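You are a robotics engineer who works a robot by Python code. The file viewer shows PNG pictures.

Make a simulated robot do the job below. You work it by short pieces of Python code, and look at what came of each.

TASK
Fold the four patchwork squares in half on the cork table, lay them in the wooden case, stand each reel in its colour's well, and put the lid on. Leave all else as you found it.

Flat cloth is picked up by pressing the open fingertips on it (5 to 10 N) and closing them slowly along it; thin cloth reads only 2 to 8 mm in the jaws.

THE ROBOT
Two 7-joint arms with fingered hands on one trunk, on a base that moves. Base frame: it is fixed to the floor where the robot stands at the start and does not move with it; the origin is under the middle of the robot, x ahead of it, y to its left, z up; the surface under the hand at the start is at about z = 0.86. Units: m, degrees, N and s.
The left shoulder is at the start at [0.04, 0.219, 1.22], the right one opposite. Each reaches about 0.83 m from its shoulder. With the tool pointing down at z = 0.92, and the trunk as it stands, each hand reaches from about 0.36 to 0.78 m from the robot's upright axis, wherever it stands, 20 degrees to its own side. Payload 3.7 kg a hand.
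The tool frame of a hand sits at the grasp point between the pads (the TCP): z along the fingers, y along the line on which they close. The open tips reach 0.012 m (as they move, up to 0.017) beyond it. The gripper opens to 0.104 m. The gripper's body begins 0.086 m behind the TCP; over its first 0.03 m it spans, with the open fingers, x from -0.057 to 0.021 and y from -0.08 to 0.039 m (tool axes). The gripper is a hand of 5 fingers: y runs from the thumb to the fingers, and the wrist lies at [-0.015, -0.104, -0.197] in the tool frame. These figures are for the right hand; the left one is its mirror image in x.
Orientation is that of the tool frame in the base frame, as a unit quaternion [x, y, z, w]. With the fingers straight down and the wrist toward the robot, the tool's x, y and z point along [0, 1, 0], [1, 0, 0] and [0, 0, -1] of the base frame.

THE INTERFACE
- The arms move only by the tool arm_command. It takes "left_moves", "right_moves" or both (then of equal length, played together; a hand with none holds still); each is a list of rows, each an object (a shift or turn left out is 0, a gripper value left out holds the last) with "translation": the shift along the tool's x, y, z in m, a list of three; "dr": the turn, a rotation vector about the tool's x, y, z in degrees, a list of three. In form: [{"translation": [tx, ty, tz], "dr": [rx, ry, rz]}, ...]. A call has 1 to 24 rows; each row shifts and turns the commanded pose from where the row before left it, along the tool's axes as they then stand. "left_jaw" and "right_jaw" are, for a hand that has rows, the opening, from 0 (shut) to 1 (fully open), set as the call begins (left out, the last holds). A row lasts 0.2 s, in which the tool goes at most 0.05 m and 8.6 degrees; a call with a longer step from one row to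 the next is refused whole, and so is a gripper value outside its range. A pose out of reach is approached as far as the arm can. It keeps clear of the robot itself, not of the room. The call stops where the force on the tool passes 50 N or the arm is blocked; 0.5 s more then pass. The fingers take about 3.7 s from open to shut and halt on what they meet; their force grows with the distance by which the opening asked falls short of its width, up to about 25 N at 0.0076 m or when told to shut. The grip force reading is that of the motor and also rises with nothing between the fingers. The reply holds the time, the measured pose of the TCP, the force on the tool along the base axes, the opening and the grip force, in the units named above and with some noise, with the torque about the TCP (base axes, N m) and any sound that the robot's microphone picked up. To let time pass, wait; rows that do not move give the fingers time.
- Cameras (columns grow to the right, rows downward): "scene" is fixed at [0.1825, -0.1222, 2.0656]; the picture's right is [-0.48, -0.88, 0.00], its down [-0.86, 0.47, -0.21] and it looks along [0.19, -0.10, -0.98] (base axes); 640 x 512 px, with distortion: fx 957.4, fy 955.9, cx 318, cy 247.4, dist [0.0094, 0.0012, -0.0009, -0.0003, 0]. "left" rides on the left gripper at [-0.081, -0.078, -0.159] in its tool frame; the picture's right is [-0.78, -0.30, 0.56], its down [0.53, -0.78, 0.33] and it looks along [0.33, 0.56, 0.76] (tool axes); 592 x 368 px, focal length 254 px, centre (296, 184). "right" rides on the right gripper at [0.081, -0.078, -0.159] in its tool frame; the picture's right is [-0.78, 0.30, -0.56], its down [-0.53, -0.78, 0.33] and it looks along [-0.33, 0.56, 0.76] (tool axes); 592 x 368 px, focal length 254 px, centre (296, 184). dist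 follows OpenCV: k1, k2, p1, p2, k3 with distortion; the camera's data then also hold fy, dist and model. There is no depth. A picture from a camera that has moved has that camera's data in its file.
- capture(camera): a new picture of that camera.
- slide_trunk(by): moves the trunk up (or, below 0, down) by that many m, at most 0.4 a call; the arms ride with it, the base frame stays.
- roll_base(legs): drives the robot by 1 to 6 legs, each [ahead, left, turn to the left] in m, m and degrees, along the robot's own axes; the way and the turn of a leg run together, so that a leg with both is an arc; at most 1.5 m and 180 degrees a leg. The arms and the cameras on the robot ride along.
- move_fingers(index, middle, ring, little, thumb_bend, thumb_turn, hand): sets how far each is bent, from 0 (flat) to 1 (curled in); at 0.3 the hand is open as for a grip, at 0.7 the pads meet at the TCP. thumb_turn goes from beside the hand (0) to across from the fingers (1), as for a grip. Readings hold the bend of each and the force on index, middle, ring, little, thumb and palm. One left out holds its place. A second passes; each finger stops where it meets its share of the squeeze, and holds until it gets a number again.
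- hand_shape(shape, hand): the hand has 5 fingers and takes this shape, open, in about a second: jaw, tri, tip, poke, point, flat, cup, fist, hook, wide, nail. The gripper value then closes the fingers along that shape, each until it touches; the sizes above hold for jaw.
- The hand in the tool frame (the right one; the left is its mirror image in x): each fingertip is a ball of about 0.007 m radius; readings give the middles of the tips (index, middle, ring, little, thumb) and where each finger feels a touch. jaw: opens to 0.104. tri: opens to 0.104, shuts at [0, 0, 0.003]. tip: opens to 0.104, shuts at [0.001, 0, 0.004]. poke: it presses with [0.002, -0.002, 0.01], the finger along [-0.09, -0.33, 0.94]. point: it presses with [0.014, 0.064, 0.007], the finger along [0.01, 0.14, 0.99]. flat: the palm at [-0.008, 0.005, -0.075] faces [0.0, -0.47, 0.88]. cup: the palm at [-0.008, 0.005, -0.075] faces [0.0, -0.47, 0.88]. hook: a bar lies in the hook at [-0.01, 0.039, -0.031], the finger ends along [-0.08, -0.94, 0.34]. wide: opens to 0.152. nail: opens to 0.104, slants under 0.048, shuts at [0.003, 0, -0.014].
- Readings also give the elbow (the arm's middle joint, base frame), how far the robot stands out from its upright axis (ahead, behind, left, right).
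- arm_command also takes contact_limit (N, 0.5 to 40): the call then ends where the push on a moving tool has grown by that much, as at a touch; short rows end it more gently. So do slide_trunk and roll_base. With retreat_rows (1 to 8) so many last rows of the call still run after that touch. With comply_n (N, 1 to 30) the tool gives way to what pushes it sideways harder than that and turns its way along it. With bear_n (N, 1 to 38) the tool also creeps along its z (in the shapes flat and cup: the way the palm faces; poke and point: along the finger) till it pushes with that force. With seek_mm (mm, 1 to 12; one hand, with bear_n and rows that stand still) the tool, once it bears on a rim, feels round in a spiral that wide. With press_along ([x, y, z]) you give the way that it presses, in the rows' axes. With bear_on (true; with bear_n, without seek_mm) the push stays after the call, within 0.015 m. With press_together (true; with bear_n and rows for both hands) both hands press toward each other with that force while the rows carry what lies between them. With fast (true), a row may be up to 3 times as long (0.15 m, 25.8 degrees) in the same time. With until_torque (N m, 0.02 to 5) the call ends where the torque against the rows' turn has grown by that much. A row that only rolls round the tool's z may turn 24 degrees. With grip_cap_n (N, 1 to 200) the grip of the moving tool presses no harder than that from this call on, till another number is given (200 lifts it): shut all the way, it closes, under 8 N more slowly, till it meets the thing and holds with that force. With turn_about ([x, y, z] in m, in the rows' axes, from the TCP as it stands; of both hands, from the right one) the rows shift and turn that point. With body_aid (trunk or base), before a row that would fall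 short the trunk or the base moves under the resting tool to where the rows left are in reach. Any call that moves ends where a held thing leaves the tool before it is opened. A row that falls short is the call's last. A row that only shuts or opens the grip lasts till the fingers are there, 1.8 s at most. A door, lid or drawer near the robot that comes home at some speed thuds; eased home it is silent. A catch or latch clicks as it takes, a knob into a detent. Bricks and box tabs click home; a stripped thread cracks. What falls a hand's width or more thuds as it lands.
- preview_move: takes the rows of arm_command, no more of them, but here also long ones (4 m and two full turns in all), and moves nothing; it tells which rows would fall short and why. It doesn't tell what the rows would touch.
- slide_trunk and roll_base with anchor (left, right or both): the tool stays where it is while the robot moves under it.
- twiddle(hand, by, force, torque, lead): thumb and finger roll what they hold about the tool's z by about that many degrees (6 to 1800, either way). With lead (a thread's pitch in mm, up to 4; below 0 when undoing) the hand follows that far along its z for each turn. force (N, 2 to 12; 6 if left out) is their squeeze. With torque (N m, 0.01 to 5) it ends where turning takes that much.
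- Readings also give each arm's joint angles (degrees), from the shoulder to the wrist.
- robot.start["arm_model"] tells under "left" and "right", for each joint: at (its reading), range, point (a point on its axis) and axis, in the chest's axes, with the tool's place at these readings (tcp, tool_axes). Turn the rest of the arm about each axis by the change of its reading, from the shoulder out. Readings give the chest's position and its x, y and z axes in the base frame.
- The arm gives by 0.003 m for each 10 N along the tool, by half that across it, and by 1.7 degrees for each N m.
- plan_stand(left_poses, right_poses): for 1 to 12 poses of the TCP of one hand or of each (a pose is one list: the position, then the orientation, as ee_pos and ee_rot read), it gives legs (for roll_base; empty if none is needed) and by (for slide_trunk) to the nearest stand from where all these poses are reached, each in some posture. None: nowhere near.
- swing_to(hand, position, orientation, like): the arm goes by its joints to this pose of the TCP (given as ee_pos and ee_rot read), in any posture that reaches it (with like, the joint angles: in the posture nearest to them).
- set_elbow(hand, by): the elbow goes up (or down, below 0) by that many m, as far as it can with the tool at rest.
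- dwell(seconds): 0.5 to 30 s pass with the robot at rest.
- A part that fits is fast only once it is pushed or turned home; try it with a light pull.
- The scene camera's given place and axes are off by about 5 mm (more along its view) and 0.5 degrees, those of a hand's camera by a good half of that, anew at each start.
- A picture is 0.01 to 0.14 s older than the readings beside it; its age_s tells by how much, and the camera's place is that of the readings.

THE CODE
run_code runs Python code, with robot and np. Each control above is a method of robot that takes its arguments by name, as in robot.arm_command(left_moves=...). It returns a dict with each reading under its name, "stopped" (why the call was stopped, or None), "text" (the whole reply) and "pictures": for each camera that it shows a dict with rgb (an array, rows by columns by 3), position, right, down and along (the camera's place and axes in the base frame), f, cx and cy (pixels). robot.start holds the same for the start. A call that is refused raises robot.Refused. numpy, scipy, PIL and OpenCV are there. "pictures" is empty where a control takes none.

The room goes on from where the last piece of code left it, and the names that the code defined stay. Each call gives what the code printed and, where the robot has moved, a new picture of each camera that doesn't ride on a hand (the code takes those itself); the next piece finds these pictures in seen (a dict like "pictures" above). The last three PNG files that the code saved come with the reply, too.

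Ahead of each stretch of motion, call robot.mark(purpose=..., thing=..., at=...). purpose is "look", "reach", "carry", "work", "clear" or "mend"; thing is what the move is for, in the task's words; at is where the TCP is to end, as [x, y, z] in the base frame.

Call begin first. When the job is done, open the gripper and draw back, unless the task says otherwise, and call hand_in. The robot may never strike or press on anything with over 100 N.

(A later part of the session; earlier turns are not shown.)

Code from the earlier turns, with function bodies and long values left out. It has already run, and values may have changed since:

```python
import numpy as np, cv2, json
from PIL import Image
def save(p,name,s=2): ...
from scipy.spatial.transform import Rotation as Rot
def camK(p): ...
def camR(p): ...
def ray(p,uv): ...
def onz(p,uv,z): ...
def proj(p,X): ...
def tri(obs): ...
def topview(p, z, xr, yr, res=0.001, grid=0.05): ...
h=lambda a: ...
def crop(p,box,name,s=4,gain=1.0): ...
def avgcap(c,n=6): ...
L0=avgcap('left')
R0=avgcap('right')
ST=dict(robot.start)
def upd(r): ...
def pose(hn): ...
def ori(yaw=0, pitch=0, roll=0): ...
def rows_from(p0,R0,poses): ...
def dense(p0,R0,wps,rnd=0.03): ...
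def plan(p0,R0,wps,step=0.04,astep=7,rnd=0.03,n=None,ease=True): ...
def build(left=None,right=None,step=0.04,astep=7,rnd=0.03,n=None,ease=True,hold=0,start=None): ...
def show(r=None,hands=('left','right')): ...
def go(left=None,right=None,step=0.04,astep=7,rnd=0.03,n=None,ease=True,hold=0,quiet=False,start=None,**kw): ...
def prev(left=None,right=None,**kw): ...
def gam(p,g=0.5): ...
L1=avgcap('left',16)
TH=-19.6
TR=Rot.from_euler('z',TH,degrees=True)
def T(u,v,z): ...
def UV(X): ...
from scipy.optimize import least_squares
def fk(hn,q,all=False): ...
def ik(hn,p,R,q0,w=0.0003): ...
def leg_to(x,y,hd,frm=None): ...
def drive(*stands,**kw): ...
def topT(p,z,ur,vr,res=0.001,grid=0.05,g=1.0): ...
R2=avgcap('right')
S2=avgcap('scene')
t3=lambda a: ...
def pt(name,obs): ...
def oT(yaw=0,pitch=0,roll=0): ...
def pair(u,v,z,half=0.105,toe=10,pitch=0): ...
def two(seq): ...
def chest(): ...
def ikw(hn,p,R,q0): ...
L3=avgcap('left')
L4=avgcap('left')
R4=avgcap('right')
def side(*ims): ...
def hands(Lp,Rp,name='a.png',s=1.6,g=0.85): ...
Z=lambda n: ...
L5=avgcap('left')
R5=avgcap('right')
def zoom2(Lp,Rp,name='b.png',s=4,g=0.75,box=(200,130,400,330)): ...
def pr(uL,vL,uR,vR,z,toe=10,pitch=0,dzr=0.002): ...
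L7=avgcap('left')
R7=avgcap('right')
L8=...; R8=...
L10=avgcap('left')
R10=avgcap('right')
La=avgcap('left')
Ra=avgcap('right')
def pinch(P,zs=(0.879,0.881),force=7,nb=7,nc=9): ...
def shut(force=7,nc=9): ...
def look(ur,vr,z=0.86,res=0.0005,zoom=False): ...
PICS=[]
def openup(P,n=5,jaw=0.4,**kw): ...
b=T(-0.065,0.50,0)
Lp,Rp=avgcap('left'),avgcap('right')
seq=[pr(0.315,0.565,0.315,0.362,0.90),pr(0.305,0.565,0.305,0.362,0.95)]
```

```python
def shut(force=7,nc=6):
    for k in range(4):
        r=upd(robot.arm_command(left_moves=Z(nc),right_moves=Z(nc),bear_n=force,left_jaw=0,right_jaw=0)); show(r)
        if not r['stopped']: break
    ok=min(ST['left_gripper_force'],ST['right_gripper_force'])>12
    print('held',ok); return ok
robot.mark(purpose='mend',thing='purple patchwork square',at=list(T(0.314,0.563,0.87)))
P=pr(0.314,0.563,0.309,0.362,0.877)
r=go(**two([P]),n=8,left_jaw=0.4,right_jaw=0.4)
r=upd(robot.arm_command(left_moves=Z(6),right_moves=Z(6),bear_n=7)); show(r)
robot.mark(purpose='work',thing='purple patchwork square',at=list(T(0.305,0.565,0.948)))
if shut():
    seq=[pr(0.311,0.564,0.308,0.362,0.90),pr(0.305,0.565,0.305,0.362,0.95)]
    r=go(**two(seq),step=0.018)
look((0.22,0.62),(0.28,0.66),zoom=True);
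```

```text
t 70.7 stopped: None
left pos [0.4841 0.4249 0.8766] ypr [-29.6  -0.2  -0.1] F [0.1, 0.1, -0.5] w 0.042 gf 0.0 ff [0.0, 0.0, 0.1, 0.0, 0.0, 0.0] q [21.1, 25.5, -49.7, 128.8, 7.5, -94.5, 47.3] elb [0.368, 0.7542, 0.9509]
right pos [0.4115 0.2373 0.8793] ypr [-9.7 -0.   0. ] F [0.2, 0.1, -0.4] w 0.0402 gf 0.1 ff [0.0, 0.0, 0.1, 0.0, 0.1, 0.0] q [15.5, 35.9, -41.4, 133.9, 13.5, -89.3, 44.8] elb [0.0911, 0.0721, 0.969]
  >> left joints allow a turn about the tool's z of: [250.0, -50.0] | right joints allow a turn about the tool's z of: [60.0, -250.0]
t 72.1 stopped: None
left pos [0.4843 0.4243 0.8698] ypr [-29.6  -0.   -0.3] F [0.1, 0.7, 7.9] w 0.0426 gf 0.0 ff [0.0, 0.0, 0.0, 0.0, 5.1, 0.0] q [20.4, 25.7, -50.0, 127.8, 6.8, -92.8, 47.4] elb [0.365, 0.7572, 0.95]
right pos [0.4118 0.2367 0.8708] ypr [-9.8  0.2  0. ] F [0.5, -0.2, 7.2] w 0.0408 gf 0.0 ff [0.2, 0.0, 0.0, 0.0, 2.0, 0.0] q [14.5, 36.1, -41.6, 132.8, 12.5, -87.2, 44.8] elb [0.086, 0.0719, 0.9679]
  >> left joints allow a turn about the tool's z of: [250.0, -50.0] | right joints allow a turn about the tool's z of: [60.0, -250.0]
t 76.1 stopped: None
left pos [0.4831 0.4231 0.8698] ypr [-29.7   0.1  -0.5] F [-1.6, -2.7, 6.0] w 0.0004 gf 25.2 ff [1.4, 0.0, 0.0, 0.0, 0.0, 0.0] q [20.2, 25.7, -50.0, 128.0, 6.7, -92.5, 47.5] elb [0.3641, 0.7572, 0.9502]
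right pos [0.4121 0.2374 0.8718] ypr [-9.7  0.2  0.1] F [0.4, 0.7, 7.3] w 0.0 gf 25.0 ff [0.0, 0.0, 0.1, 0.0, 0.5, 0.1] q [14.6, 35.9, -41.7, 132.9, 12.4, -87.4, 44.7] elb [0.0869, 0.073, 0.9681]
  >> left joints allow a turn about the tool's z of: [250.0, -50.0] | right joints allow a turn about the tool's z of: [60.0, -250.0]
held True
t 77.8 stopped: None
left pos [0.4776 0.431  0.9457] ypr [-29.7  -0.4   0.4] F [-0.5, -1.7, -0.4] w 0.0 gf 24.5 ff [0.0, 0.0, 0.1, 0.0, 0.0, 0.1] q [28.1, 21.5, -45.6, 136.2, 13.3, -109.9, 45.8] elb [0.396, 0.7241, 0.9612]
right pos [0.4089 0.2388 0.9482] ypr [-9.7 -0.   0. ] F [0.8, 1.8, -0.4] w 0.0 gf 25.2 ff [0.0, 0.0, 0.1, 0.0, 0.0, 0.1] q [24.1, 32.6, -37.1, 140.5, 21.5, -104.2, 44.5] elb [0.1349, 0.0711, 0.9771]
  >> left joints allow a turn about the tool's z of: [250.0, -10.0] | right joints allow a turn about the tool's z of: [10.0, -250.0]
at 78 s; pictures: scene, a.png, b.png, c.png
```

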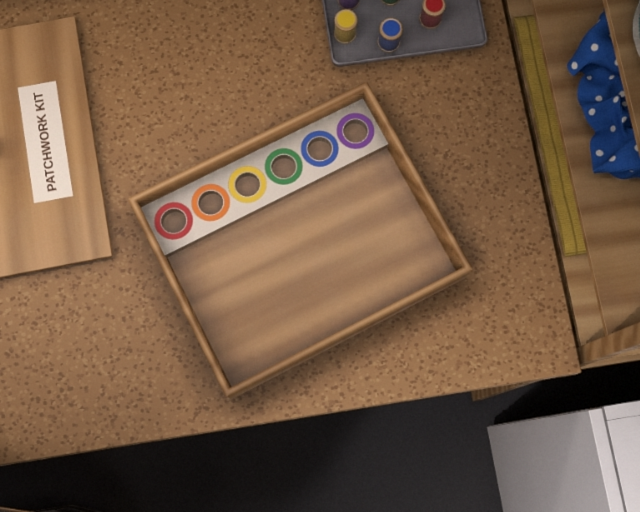

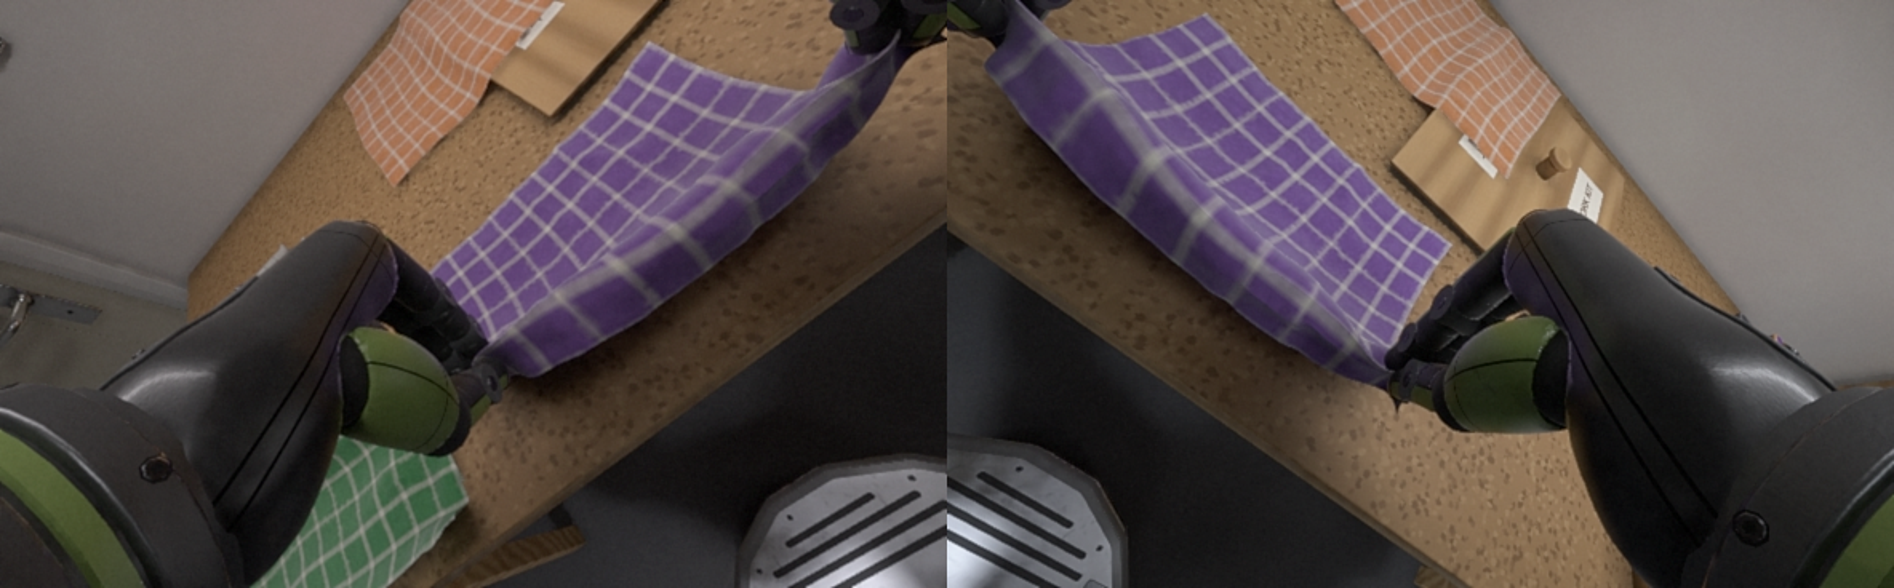

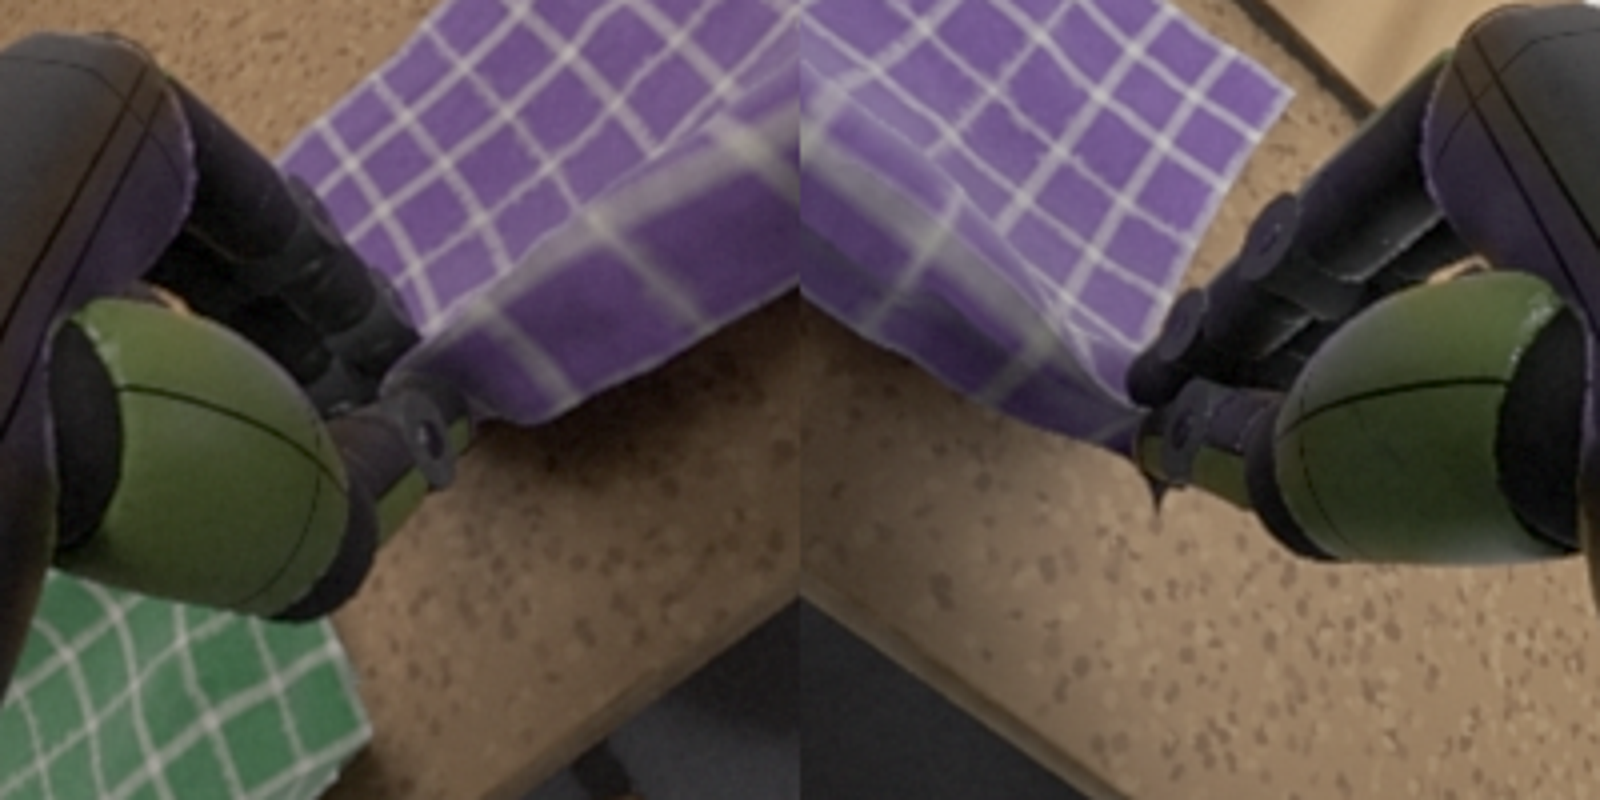

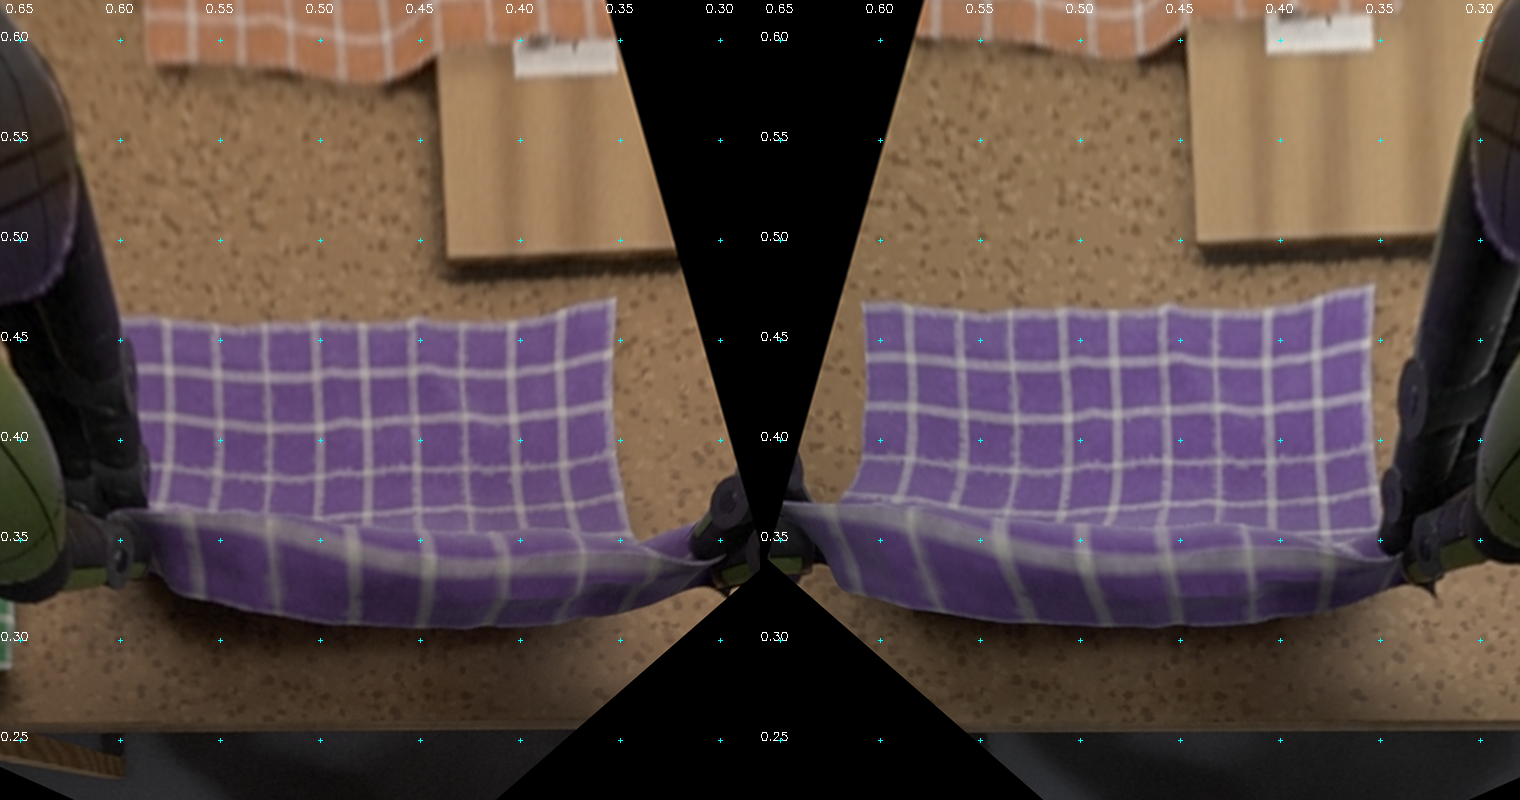

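```python
robot.mark(purpose='work',thing='purple patchwork square',at=list(T(0.423,0.576,0.883)))
seq=[pr(0.367,0.572,0.372,0.371,0.935,pitch=-5),pr(0.422,0.576,0.431,0.376,0.883,pitch=-10)]
r=go(**two(seq),step=0.016)
Lp=avgcap('left'); Rp=avgcap('right'); zoom2(Lp,Rp)
assert not r['stopped']
robot.mark(purpose='clear',thing='purple patchwork square',at=list(T(0.45,0.576,0.96)))
openup(pr(0.425,0.576,0.434,0.376,0.885,pitch=-10))
seq=[pr(0.452,0.576,0.458,0.376,0.897,pitch=-6),pr(0.455,0.574,0.458,0.373,0.96,pitch=0)]
r=go(**two(seq),step=0.025)
look((0.28,0.68),(0.28,0.66));
```

```text
t 80.5 stopped: None
left pos [0.5912 0.4015 0.883 ] ypr [-29.6  -9.7  -1.8] F [0.0, 0.3, -0.3] w 0.0 gf 25.1 ff [0.0, 0.0, 0.1, 0.0, 0.0, 0.1] q [34.9, 18.2, -39.3, 103.1, 23.7, -93.4, 34.0] elb [0.4221, 0.697, 0.9779]
right pos [0.5322 0.2099 0.8849] ypr [ -9.5 -10.1   1.5] F [0.1, 0.2, -0.4] w 0.0 gf 25.2 ff [0.1, 0.0, 0.0, 0.1, 0.1, 0.1] q [35.8, 22.8, -38.1, 102.7, 28.0, -91.7, 32.2] elb [0.2079, 0.098, 0.9881]
  >> left joints allow a turn about the tool's z of: [140.0, -40.0] | right joints allow a turn about the tool's z of: [50.0, -140.0]
t 81.9 stopped: None
left pos [0.594  0.3997 0.8847] ypr [-29.6 -10.3  -1.8] F [0.1, 0.3, -0.4] w 0.041 gf 0.2 ff [0.0, 0.0, 0.0, 0.0, 0.0, 0.0] q [35.6, 17.7, -39.2, 102.1, 24.3, -93.8, 33.7] elb [0.4241, 0.694, 0.98]
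right pos [0.535  0.2082 0.8872] ypr [-9.4 -9.9  2. ] F [0.2, -0.1, -0.5] w 0.042 gf 0.0 ff [0.0, 0.0, 0.1, 0.0, 0.1, 0.2] q [36.1, 22.8, -37.7, 102.2, 28.5, -91.4, 31.9] elb [0.2092, 0.0971, 0.9891]
  >> left joints allow a turn about the tool's z of: [140.0, -40.0] | right joints allow a turn about the tool's z of: [50.0, -140.0]
t 83.5 stopped: None
left pos [0.621  0.3892 0.9603] ypr [-29.9   0.   -0.2] F [0.5, 0.1, -0.6] w 0.041 gf 0.1 ff [0.0, 0.0, 0.0, 0.0, 0.1, 0.1] q [41.9, 18.3, -38.5, 107.5, 22.5, -95.4, 34.3] elb [0.4489, 0.6891, 1.003]
right pos [0.5558 0.1972 0.9618] ypr [-9.7  0.2 -0.5] F [0.2, 0.0, -0.6] w 0.042 gf 0.1 ff [0.0, 0.0, 0.0, 0.0, 0.0, 0.0] q [41.0, 23.5, -36.0, 109.1, 25.9, -93.9, 32.4] elb [0.2251, 0.0869, 1.0069]
  >> left joints allow a turn about the tool's z of: [190.0, -40.0] | right joints allow a turn about the tool's z of: [40.0, -190.0]
at 83 s; pictures: scene, b.png, a.png, c.png
```

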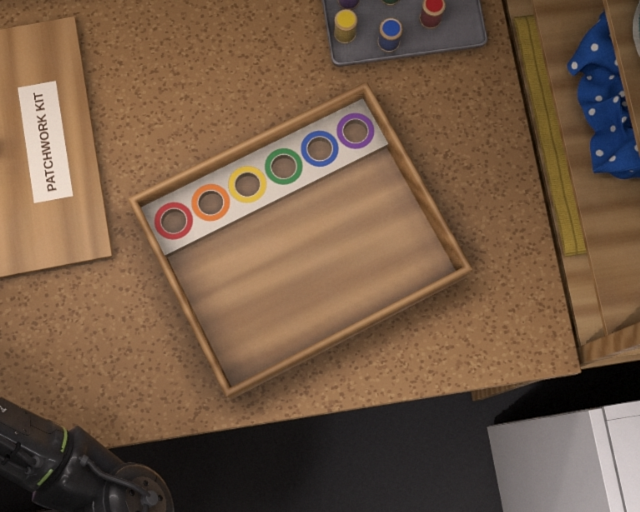

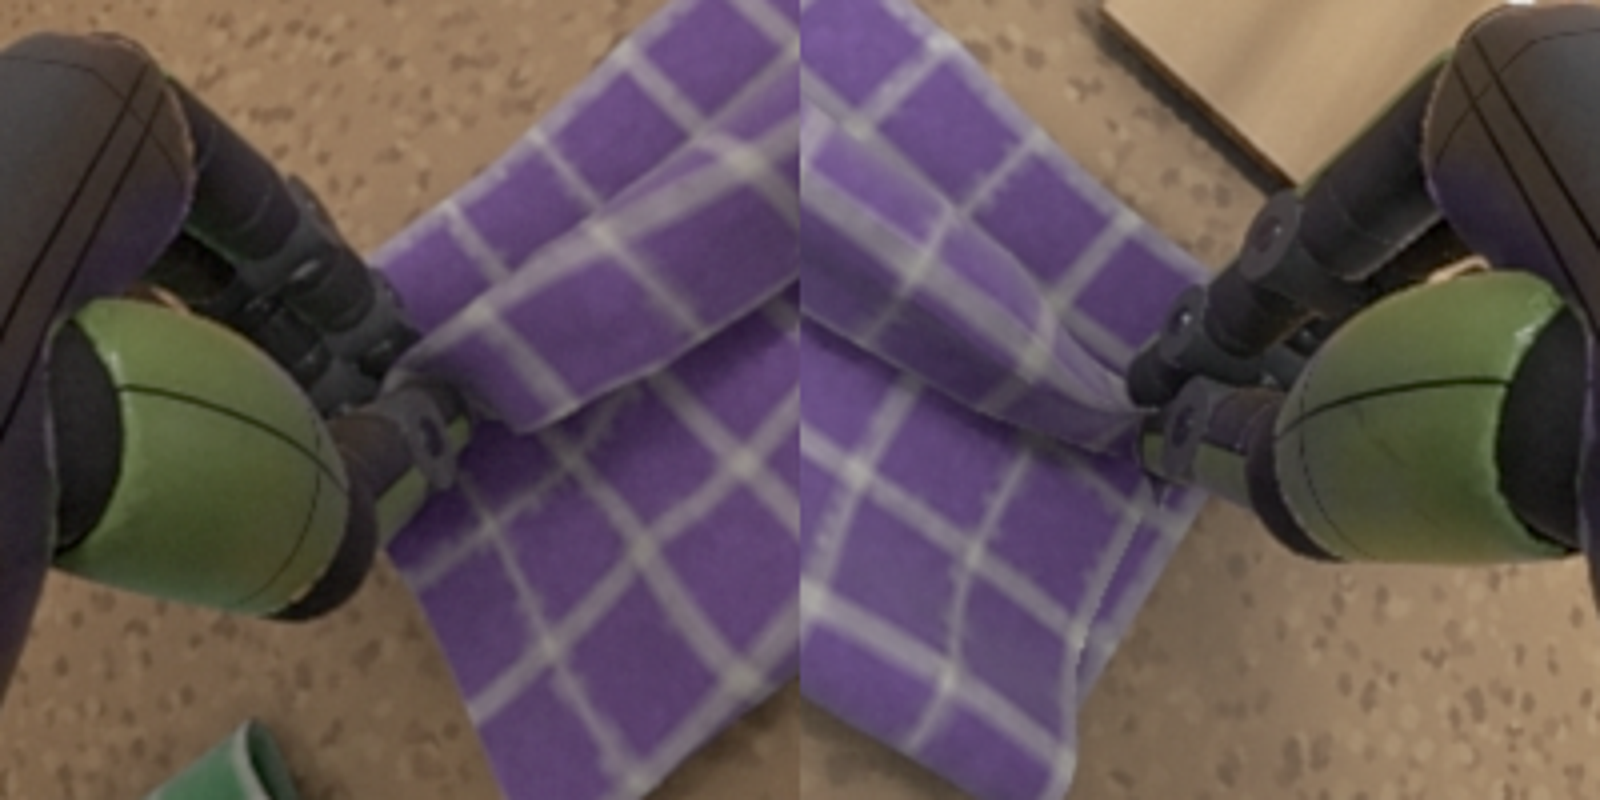

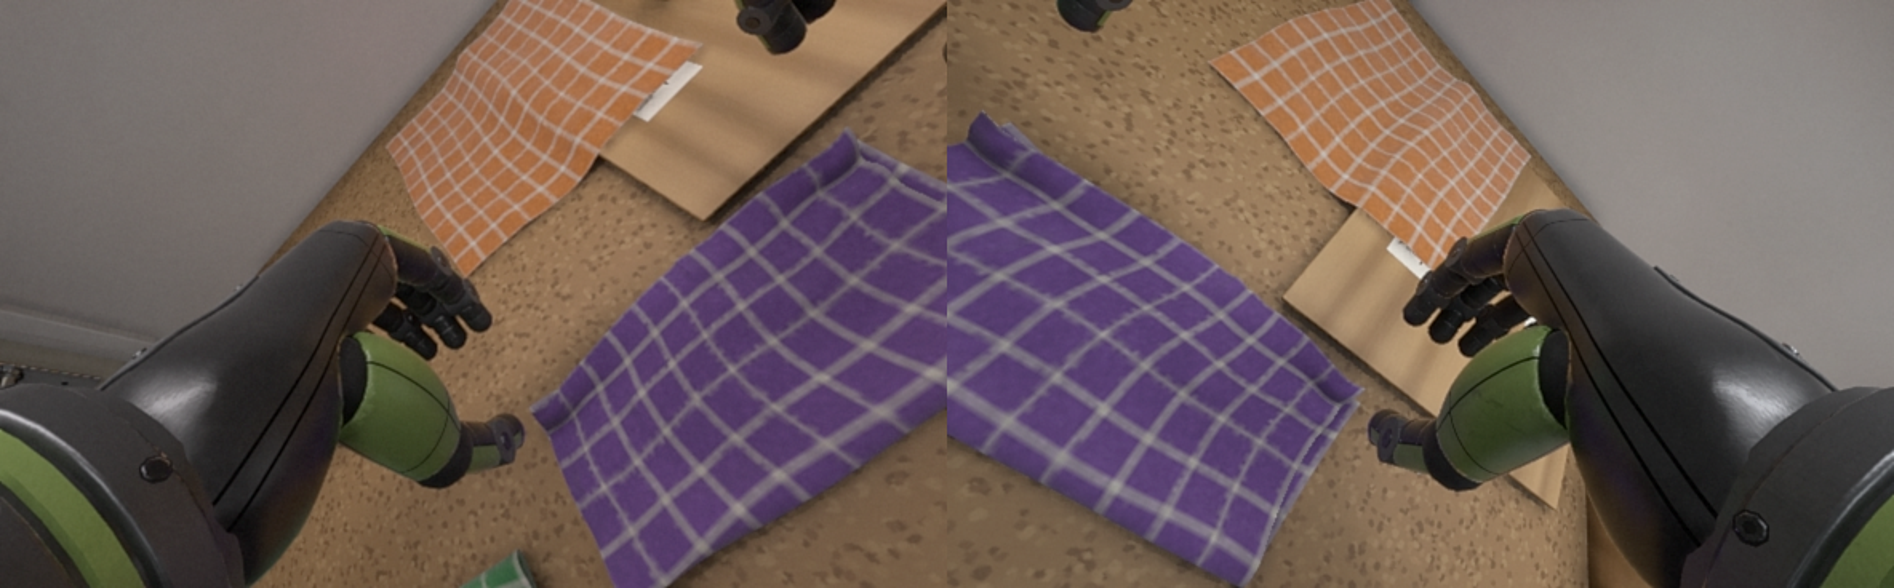

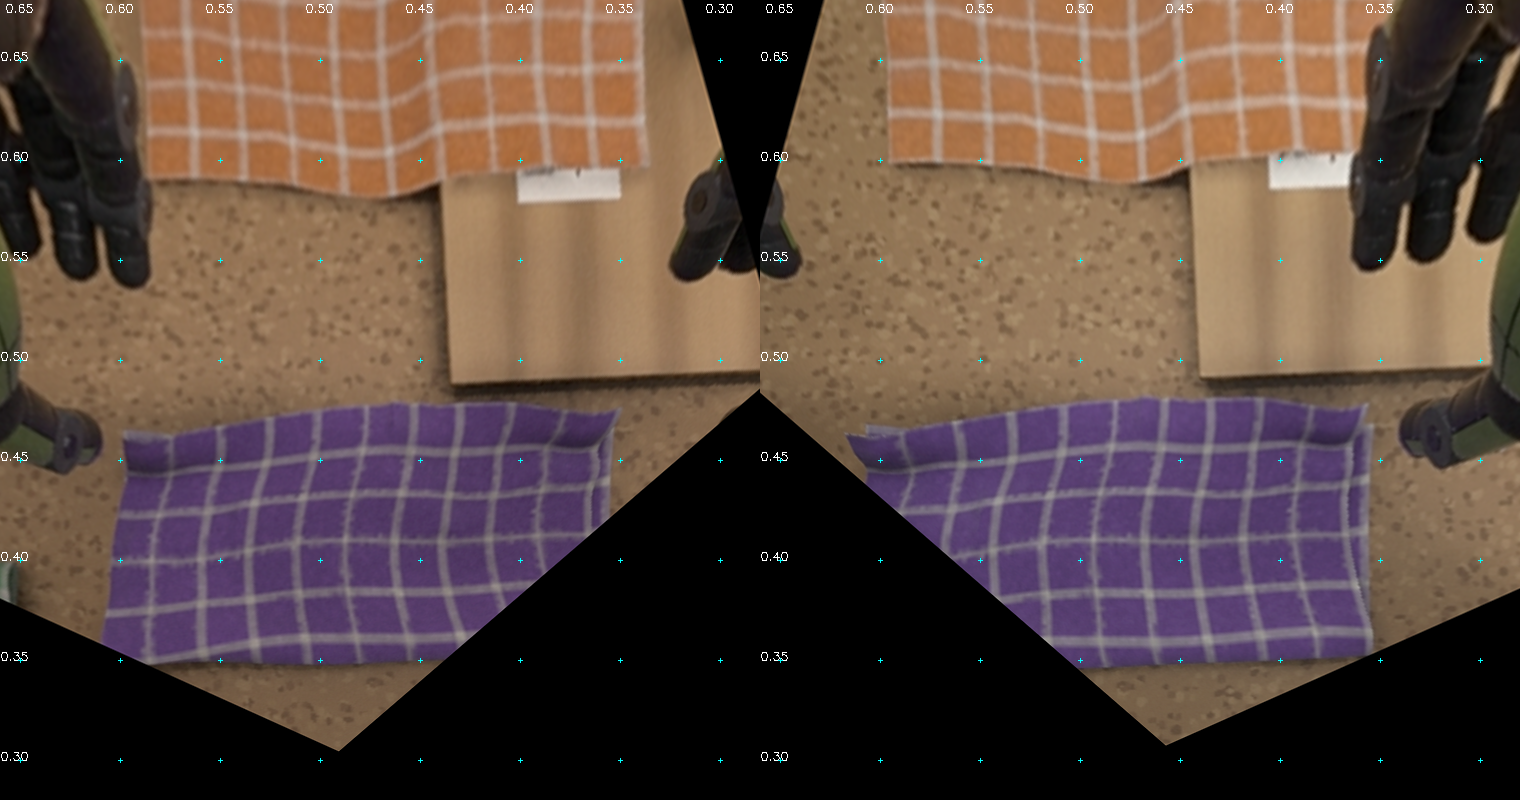

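```python
# rectify to the table plane, match cork features between pictures, solve for the camera mount errors
def rect(p,z,ur,vr,res=0.0007):
    return topT(p,z,ur,vr,res=res,grid=0)
def corkmask(im):
    hsv=cv2.cvtColor(cv2.GaussianBlur(im,(0,0),3),cv2.COLOR_RGB2HSV)
    m=((hsv[...,0]>=8)&(hsv[...,0]<=22)&(hsv[...,1]>70)&(hsv[...,1]<165)&(hsv[...,2]>60)).astype(np.uint8)
    return cv2.erode(m,np.ones((25,25),np.uint8))
def hp(im):
    g=cv2.cvtColor(im,cv2.COLOR_RGB2GRAY).astype(np.float32)+1
    return (cv2.GaussianBlur(g,(0,0),1.0)/cv2.GaussianBlur(g,(0,0),8)).astype(np.float32)
def matches(pa,pb,ur,vr,z=0.858,res=0.0007,W=24,Sr=28,thr=0.75,excl=None):
    A=rect(pa,z,ur,vr,res);B=rect(pb,z,ur,vr,res); ma=corkmask(A);mb=corkmask(B); a=hp(A);b=hp(B); out=[]
    for r in range(W+Sr,A.shape[0]-W-Sr,30):
        for c in range(W+Sr,A.shape[1]-W-Sr,30):
            if ma[r-W+8:r+W-8,c-W+8:c+W-8].min()==0 or mb[r,c]==0: continue
            u=ur[1]-r*res; v=vr[1]-c*res
            if excl and excl(u,v): continue
            m=cv2.matchTemplate(b[r-W-Sr:r+W+Sr+1,c-W-Sr:c+W+Sr+1],a[r-W:r+W+1,c-W:c+W+1],cv2.TM_CCOEFF_NORMED)
            _,mx,_,(j,i)=cv2.minMaxLoc(m)
            if mx<thr or min(i,j)==0 or max(i,j)==2*Sr: continue
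            di=0.5*(m[i-1,j]-m[i+1,j])/(m[i-1,j]-2*mx+m[i+1,j]); dj=0.5*(m[i,j-1]-m[i,j+1])/(m[i,j-1]-2*mx+m[i,j+1])
            out.append((proj(pa,T(u,v,z))[0],proj(pb,T(u-(i+di-Sr)*res,v-(j+dj-Sr)*res,z))[0]))
    return out
views=[('left',L1),('left',L3),('left',L4),('right',R4),('left',L5),('right',R5),('left',L7),('right',R7),('left',L8),('right',R8),('left',L10),('right',R10),('left',La),('right',Ra),('right',R2)]
for Lp,Rp,_ in PICS: views+=[('left',Lp),('right',Rp)]
views+=[('left',L0),('right',R0),('scene',S2)]
ex=lambda u,v:(u>0.46 and 0.13<v<0.47) or u<0.28 or u>0.86
M=[]
for i in range(len(views)):
    for j in range(i+1,len(views)):
        if np.linalg.norm(views[i][1]['position'][:2]-views[j][1]['position'][:2])>0.35 and views[j][0]!='scene': continue
        if (j-i)>5 and (i+j)%3 and j<len(views)-3: continue
        mm=matches(views[i][1],views[j][1],(0.24,0.9),(-0.42,1.02),excl=ex)
        if len(mm)>=4: M.append((i,j,np.array([m[0] for m in mm]),np.array([m[1] for m in mm])))
print(len(views),len(M),sum(len(m[2]) for m in M)); print([(m[0],m[1],len(m[2])) for m in M])
```

```text
34 131 3585
[(0, 5, 4), (0, 21, 30), (0, 24, 4), (0, 27, 28), (0, 30, 14), (1, 2, 15), (1, 3, 11), (1, 4, 4), (1, 6, 16), (1, 11, 16), (1, 17, 5), (1, 20, 5), (2, 3, 4), (2, 4, 4), (2, 6, 6), (2, 10, 7), (2, 19, 4), (3, 6, 8), (3, 7, 8), (3, 9, 6), (3, 12, 4), (4, 6, 5), (4, 17, 9), (5, 6, 7), (5, 7, 11), (5, 9, 5), (5, 10, 5), (5, 13, 6), (5, 22, 4), (6, 7, 19), (6, 8, 26), (6, 9, 20), (6, 10, 39), (6, 11, 20), (6, 12, 11), (6, 15, 8), (6, 21, 15), (7, 8, 7), (7, 9, 26), (7, 10, 31), (7, 11, 40), (7, 12, 16), (7, 20, 10), (7, 29, 6), (8, 9, 57), (8, 10, 60), (8, 11, 42), (8, 12, 7), (8, 16, 14), (8, 19, 5), (9, 10, 65), (9, 11, 74), (9, 13, 14), (10, 11, 68), (10, 12, 15),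 (10, 13, 17), (10, 15, 14), (10, 20, 22), (10, 23, 7), (10, 29, 12), (11, 12, 20), (11, 13, 20), (11, 15, 8), (11, 16, 22), (11, 19, 14), (11, 22, 8), (12, 13, 4), (13, 20, 14), (14, 28, 21), (15, 16, 60), (15, 17, 53), (15, 18, 24), (15, 19, 68), (15, 20, 68), (16, 17, 51), (16, 18, 55), (16, 19, 82), (16, 20, 73), (16, 21, 5), (16, 29, 6), (17, 18, 23), (17, 19, 47), (17, 20, 49), (18, 19, 41), (18, 20, 50), (18, 22, 5), (19, 20, 77), (20, 21, 8), (20, 22, 4), (21, 22, 26), (21, 23, 10), (21, 25, 12), (21, 27, 12), (21, 30, 13), (22, 23, 10), (22, 24, 4), (22, 25, 11), (22, 26, 5), (22, 27, 12), (22, 29, 11), (23, 24, 8), (23, 25, 150), (23, 26, 12), (23, 27, 156), (23, 28, 13), (24, 25, 6), (24, 26, 32), (24, 27, 6), (24, 28, 35), (24, 30, 6), (24, 33, 8), (25, 26, 16), (25, 27, 167), (25, 28, 16), (25, 29, 59), (25, 30, 30), (26, 27, 10), (26, 28, 50), (26, 29, 6), (26, 30, 10), (26, 33, 17), (27, 28, 32), (27, 29, 77), (27, 30, 45), (28, 29, 21), (28, 30, 26), (28, 33, 19), (29, 30, 28), (31, 32, 59), (31, 33, 150), (32, 33, 167)]
at 83 s; pictures: none, as the robot has not moved
```

```python
def adj(p,d,w=None):
    # d: shift (camera axes, m) and turn (camera axes, rad); w: the same in world axes
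    R=camR(p); pos=np.array(p['position'],float)+R.T@d[:3]; Rn=Rot.from_rotvec(d[3:6]).as_matrix().T@R
    if w is not None: pos=pos+w[:3]; Rn=Rn@Rot.from_rotvec(w[3:6]).as_matrix().T
    q=dict(p); q['position']=pos; q['right'],q['down'],q['along']=Rn; return q
def nrm(p,uv):
    K,d=camK(p); n=cv2.undistortPoints(np.array(uv,float)[:,None,:],K,d)[:,0]; return np.c_[n,np.ones(len(n))]
def hit(q,n,z):
    v=n@np.array([q['right'],q['down'],q['along']]); s=(z-q['position'][2])/v[:,2]; return q['position']+v*s[:,None],s
rng=np.random.default_rng(0)
MM=[]
for i,j,a,b in M:
    k=rng.permutation(len(a))[:25]; MM.append((i,j,nrm(views[i][1],a[k]),nrm(views[j][1],b[k])))
ci={'left':0,'right':1,'scene':2}; nv=len(views)
def unpack(x): return [adj(p,x[6*ci[c]:6*ci[c]+6],x[19+6*k:25+6*k]) for k,(c,p) in enumerate(views)]
def res(x):
    Q=unpack(x); z=0.858+x[18]; r=[]
    for i,j,a,b in MM:
        A,sa=hit(Q[i],a,z);B,sb=hit(Q[j],b,z)
        sig=0.5*np.hypot(sa/Q[i]['f'],sb/Q[j]['f'])*1.3
        r.append(((A-B)[:,:2]/sig[:,None]).ravel())
    r=np.concatenate(r); r=np.sign(r)*np.sqrt(2*np.log1p(r*r/2))
    pri=np.r_[[0.003]*3,[0.005]*3,[0.003]*3,[0.005]*3,[0.005,0.005,0.008],[0.009]*3,0.0005,np.tile([0.002]*3+[0.004]*3,nv)]
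    return np.r_[r,x/pri]
s=least_squares(res,np.zeros(19+6*nv),x_scale=0.003,max_nfev=40)
XB=s.x; print('cost',s.cost,len(s.fun)); print('left',XB[:3],np.degrees(XB[3:6])); print('right',XB[6:9],np.degrees(XB[9:12])); print('scene',XB[12:15],np.degrees(XB[15:18]),'z',0.858+XB[18])
for k in range(nv): print(k,views[k][0],np.round(XB[19+6*k:22+6*k]*1000,1),np.round(np.degrees(XB[22+6*k:25+6*k]),2))
QV=unpack(XB)
```

```text
cost 308.3323853804108 4245
left [-0.0016  0.001  -0.0014] [ 0.5213 -0.2067 -0.0061]
right [-0.0017  0.0027  0.0064] [-0.1469  0.396  -0.0595]
scene [-0.0025 -0.0016  0.0026] [-0.1366  0.277  -0.1421] z 0.8581313663501392
0 left [-0.7  0.6 -1.2] [-0.01  0.2   0.12]
1 left [-0.6 -0.1  0.6] [-0.03 -0.06 -0.01]
2 left [-0.3  0.1  0.5] [-0.02 -0.06 -0.01]
3 right [-0.1  0.2 -0.2] [ 0.06 -0.01  0.06]
4 left [ 0.3 -0.1  0.7] [-0.01 -0.08  0.  ]
5 right [ 0.2  0.2 -0.5] [0.04 0.04 0.13]
6 left [-0.1  0.1  0. ] [-0.05 -0.04 -0.08]
7 right [-0.  -0.7  0.6] [ 0.05 -0.01 -0.02]
8 left [ 0.2 -0.5 -0.5] [ 0.03  0.   -0.08]
9 right [-0.3 -0.6  1.4] [-0.11  0.01 -0.09]
10 left [-0.4  0.  -0.5] [-0.03 -0.06 -0.09]
11 right [ 0.2 -0.9  0.7] [ 0.13 -0.   -0.06]
12 left [0.1 0.1 1. ] [ 0.   -0.01 -0.02]
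13 right [-0.1  0.2 -0.7] [0.04 0.   0.08]
14 right [-1.2 -0.3 -0.4] [-0.35  0.15 -0.14]
15 left [-0.4  0.4  0.3] [-0.12 -0.06 -0.06]
16 right [ 0.1 -0.6  0.1] [ 0.15  0.03 -0.02]
17 left [0.2 0.6 1.3] [-0.13 -0.09  0.03]
18 right [-0.2  1.2 -1.5] [0.1  0.18 0.21]
19 left [-0.3  0.7  0.9] [-0.11 -0.03 -0.02]
20 right [-0.1  0.1 -0.6] [0.09 0.08 0.11]
21 left [0.3 0.5 0.7] [-0.03 -0.05  0.04]
22 right [ 0.3  0.5 -0.4] [0.09 0.09 0.11]
23 left [ 0.  -0.8  0. ] [ 0.11  0.04 -0.02]
24 right [0.9 0.4 0.5] [-0.03 -0.05 -0.11]
25 left [ 0.2 -0.5  0. ] [ 0.15  0.09 -0.06]
26 right [1.2 0.3 0.6] [ 0.02 -0.03 -0.11]
27 left [ 0.4 -1.  -0.3] [ 0.13  0.07 -0.05]
28 right [1.2 0.3 0.6] [ 0.04 -0.08 -0.13]
29 left [0.1 1.  0.1] [-0.18  0.   -0.03]
30 right [0.2 0.6 0.7] [ 0.01 -0.05 -0.12]
31 left [ 1.2 -0.3 -2.9] [ 0.14 -0.08  0.22]
32 right [-2.9 -1.8 -3.6] [-0.46 -0.42 -0.04]
33 scene [ 0.4  0.2 -0.1] [-0.04  0.05  0.02]
at 83 s; pictures: none, as the robot has not moved
```

```python
def cal(p,c): return adj(p,XB[6*ci[c]:6*ci[c]+6])
def cap(c,n=6): return cal(avgcap(c,n),c)
def look(ur,vr,z=0.86,res=0.0005,zoom=False):
    Lp=cap('left'); Rp=cap('right'); PICS.append((Lp,Rp,dict(ST))); hands(Lp,Rp)
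    if zoom: zoom2(Lp,Rp)
    Image.fromarray(side(*[topT(p,z,ur,vr,res=res,g=0.85) for p in (Lp,Rp)])).save('c.png')
    return Lp,Rp
SC=QV[33]
def pick(p,box,name,s=8,g=0.8):
    a=gam(p,g)['rgb'][box[1]:box[3],box[0]:box[2]]
    im=np.array(Image.fromarray(a).resize((a.shape[1]*s,a.shape[0]*s),Image.BICUBIC))
    st=10 if s>=5 else 20
    for x in range((box[0]//st+1)*st,box[2],st):
        X=int((x-box[0]+0.5)*s); cv2.line(im,(X,0),(X,6),(255,255,0)); cv2.putText(im,str(x),(X-12,18),0,0.38,(255,255,0),1)
    for y in range((box[1]//st+1)*st,box[3],st):
        Y=int((y-box[1]+0.5)*s); cv2.line(im,(0,Y),(6,Y),(255,255,0)); cv2.putText(im,str(y),(8,Y+4),0,0.38,(255,255,0),1)
    if name: Image.fromarray(im).save(name)
    return im
for z in (0.868,0.872):
    Image.fromarray(side(*[topT(QV[k],z,(0.44,0.9),(0.1,0.62),res=0.001,g=0.85) for k in (0,14,28)])).save(f'z{z}.png')
Image.fromarray(side(*[topT(QV[k],0.87,(0.44,0.9),(0.1,0.62),res=0.001,g=0.85) for k in (33,31,29)])).save(f'c.png')
```

```text
at 83 s; pictures: z0.868.png, z0.872.png, c.png
```

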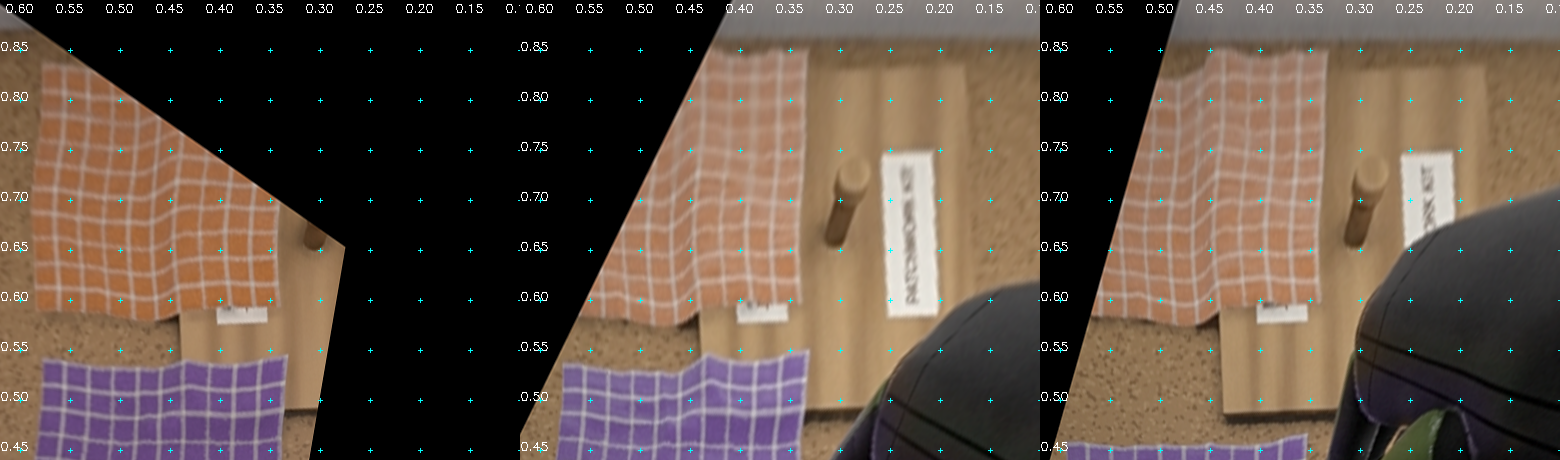

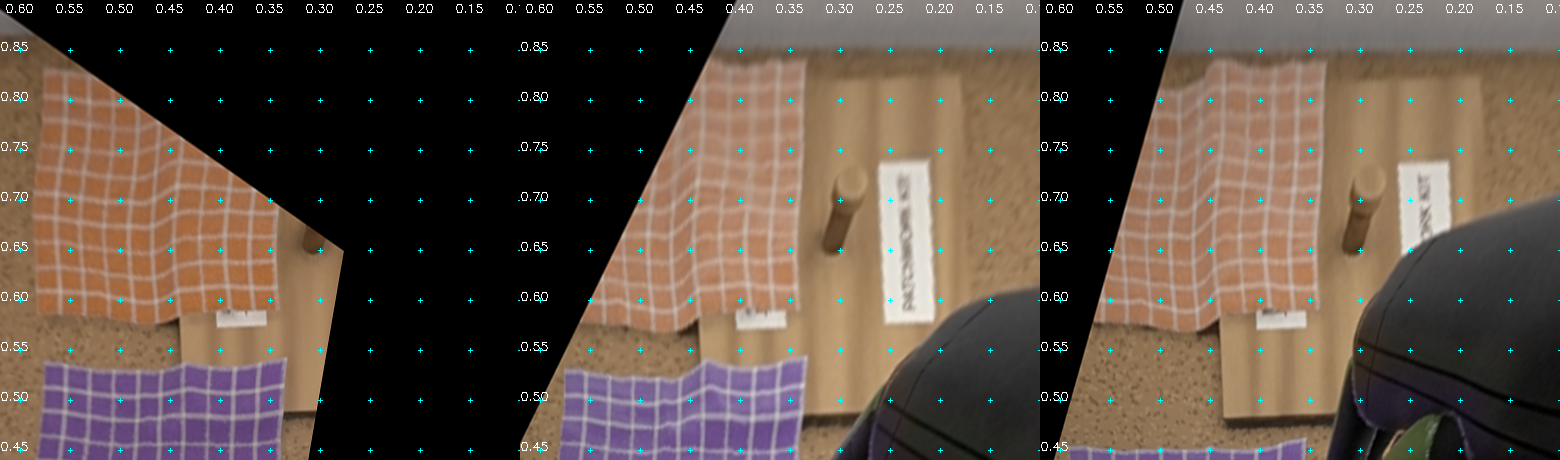

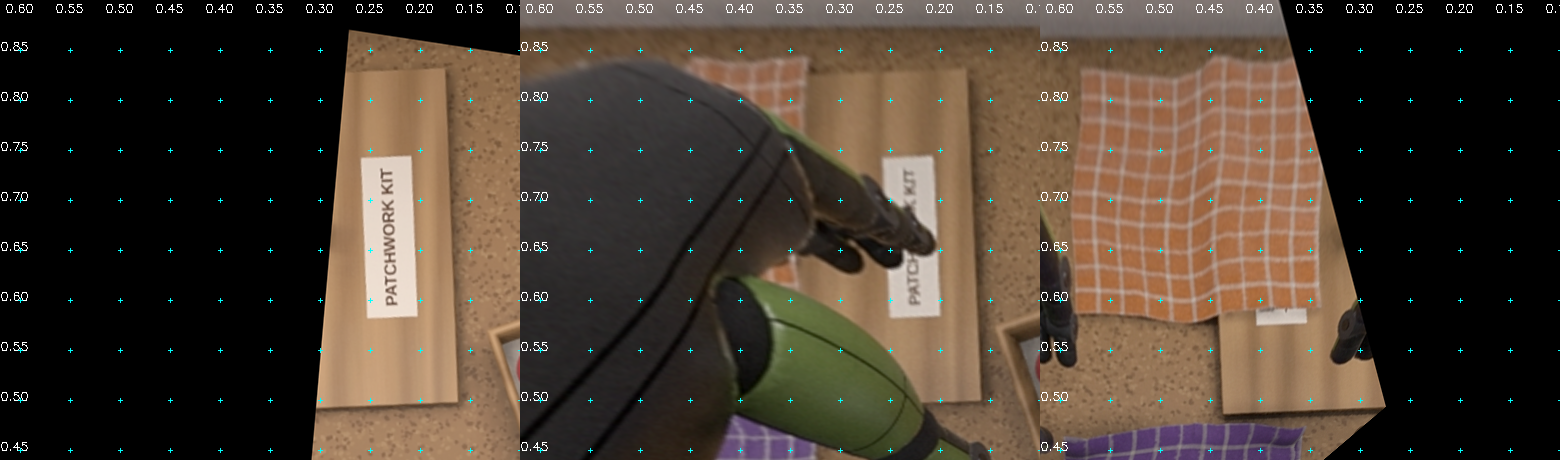

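```python
def pr2(uL,vL,zL,uR,vR,zR,toeL=10,toeR=10,pitch=0):
    Rl=TR*Rot.from_euler('y',-pitch,degrees=True)*ori(-toeL); Rr=TR*Rot.from_euler('y',-pitch,degrees=True)*ori(toeR)
    return (T(uL,vL,zL),Rl),(T(uR,vR,zR),Rr)
o=lambda uL,vL,zL,uR,vR,zR,pitch=0:pr2(uL,vL,zL,uR,vR,zR,10,15,pitch)
app=[o(0.60,0.567,0.95,0.60,0.372,0.96),o(0.623,0.566,0.905,0.622,0.371,0.92),o(0.623,0.566,0.877,0.622,0.371,0.891)]
drag=[o(0.612,0.575,0.905,0.612,0.380,0.915),o(0.575,0.66,0.955,0.575,0.465,0.958),o(0.50,0.67,0.948,0.50,0.475,0.95)]
prev(**two(app+drag),step=0.04)
robot.mark(purpose='reach',thing='orange patchwork square',at=list(app[-1][0][0]))
r=go(**two(app),step=0.03)
r=upd(robot.arm_command(left_moves=Z(6),right_moves=Z(6),bear_n=7)); show(r)
look((0.5,0.8),(0.28,0.66),zoom=True,z=0.865);
```

```text
12 rows: every row is in reach
left fingertips at the last pose, as now bent (base frame): [[0.717, 0.444, 0.944], [0.725, 0.459, 0.945], [0.734, 0.473, 0.949], [0.743, 0.486, 0.961], [0.67, 0.478, 0.945]]
right fingertips at the last pose, as now bent (base frame): [[0.659, 0.285, 0.946], [0.658, 0.268, 0.946], [0.656, 0.251, 0.95], [0.658, 0.235, 0.962], [0.602, 0.283, 0.947]]
t 85.6 stopped: None
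left pos [0.7772 0.3245 0.8772] ypr [-29.6   0.2   0.3] F [0.0, 0.0, -0.1] w 0.041 gf 0.1 ff [0.0, 0.1, 0.0, 0.0, 0.0, 0.0] q [56.8, 3.3, -38.9, 49.1, 22.3, -61.1, 18.2] elb [0.4759, 0.5921, 1.059]
right pos [0.7108 0.1422 0.8901] ypr [-4.5 -0.   0.6] F [0.2, 0.0, -0.3] w 0.042 gf 0.2 ff [0.0, 0.1, 0.0, 0.0, 0.1, 0.0] q [56.2, 10.0, -36.6, 53.6, 31.2, -62.5, 7.9] elb [0.3101, 0.1341, 1.0581]
  >> left joints allow a turn about the tool's z of: [40.0, -50.0] | right joints allow a turn about the tool's z of: [70.0, -30.0]
t 87.1 stopped: None
left pos [0.7775 0.3236 0.8681] ypr [-29.6   0.2   0.1] F [-0.7, 0.6, 7.1] w 0.0419 gf 0.1 ff [0.0, 0.0, 0.0, 0.2, 6.7, 0.0] q [57.0, 2.4, -38.9, 46.0, 22.3, -58.7, 17.5] elb [0.4748, 0.5869, 1.0591]
right pos [0.7116 0.1424 0.8833] ypr [-4.5  0.1  0.5] F [-0.7, 0.1, 6.9] w 0.043 gf 0.0 ff [0.0, 0.0, 0.1, 0.0, 0.2, 0.0] q [56.3, 9.3, -36.6, 51.3, 31.2, -60.9, 7.1] elb [0.3119, 0.138, 1.058]
  >> left joints allow a turn about the tool's z of: [30.0, -40.0] | right joints allow a turn about the tool's z of: [60.0, -30.0]
at 87 s; pictures: scene, a.png, b.png, c.png
```

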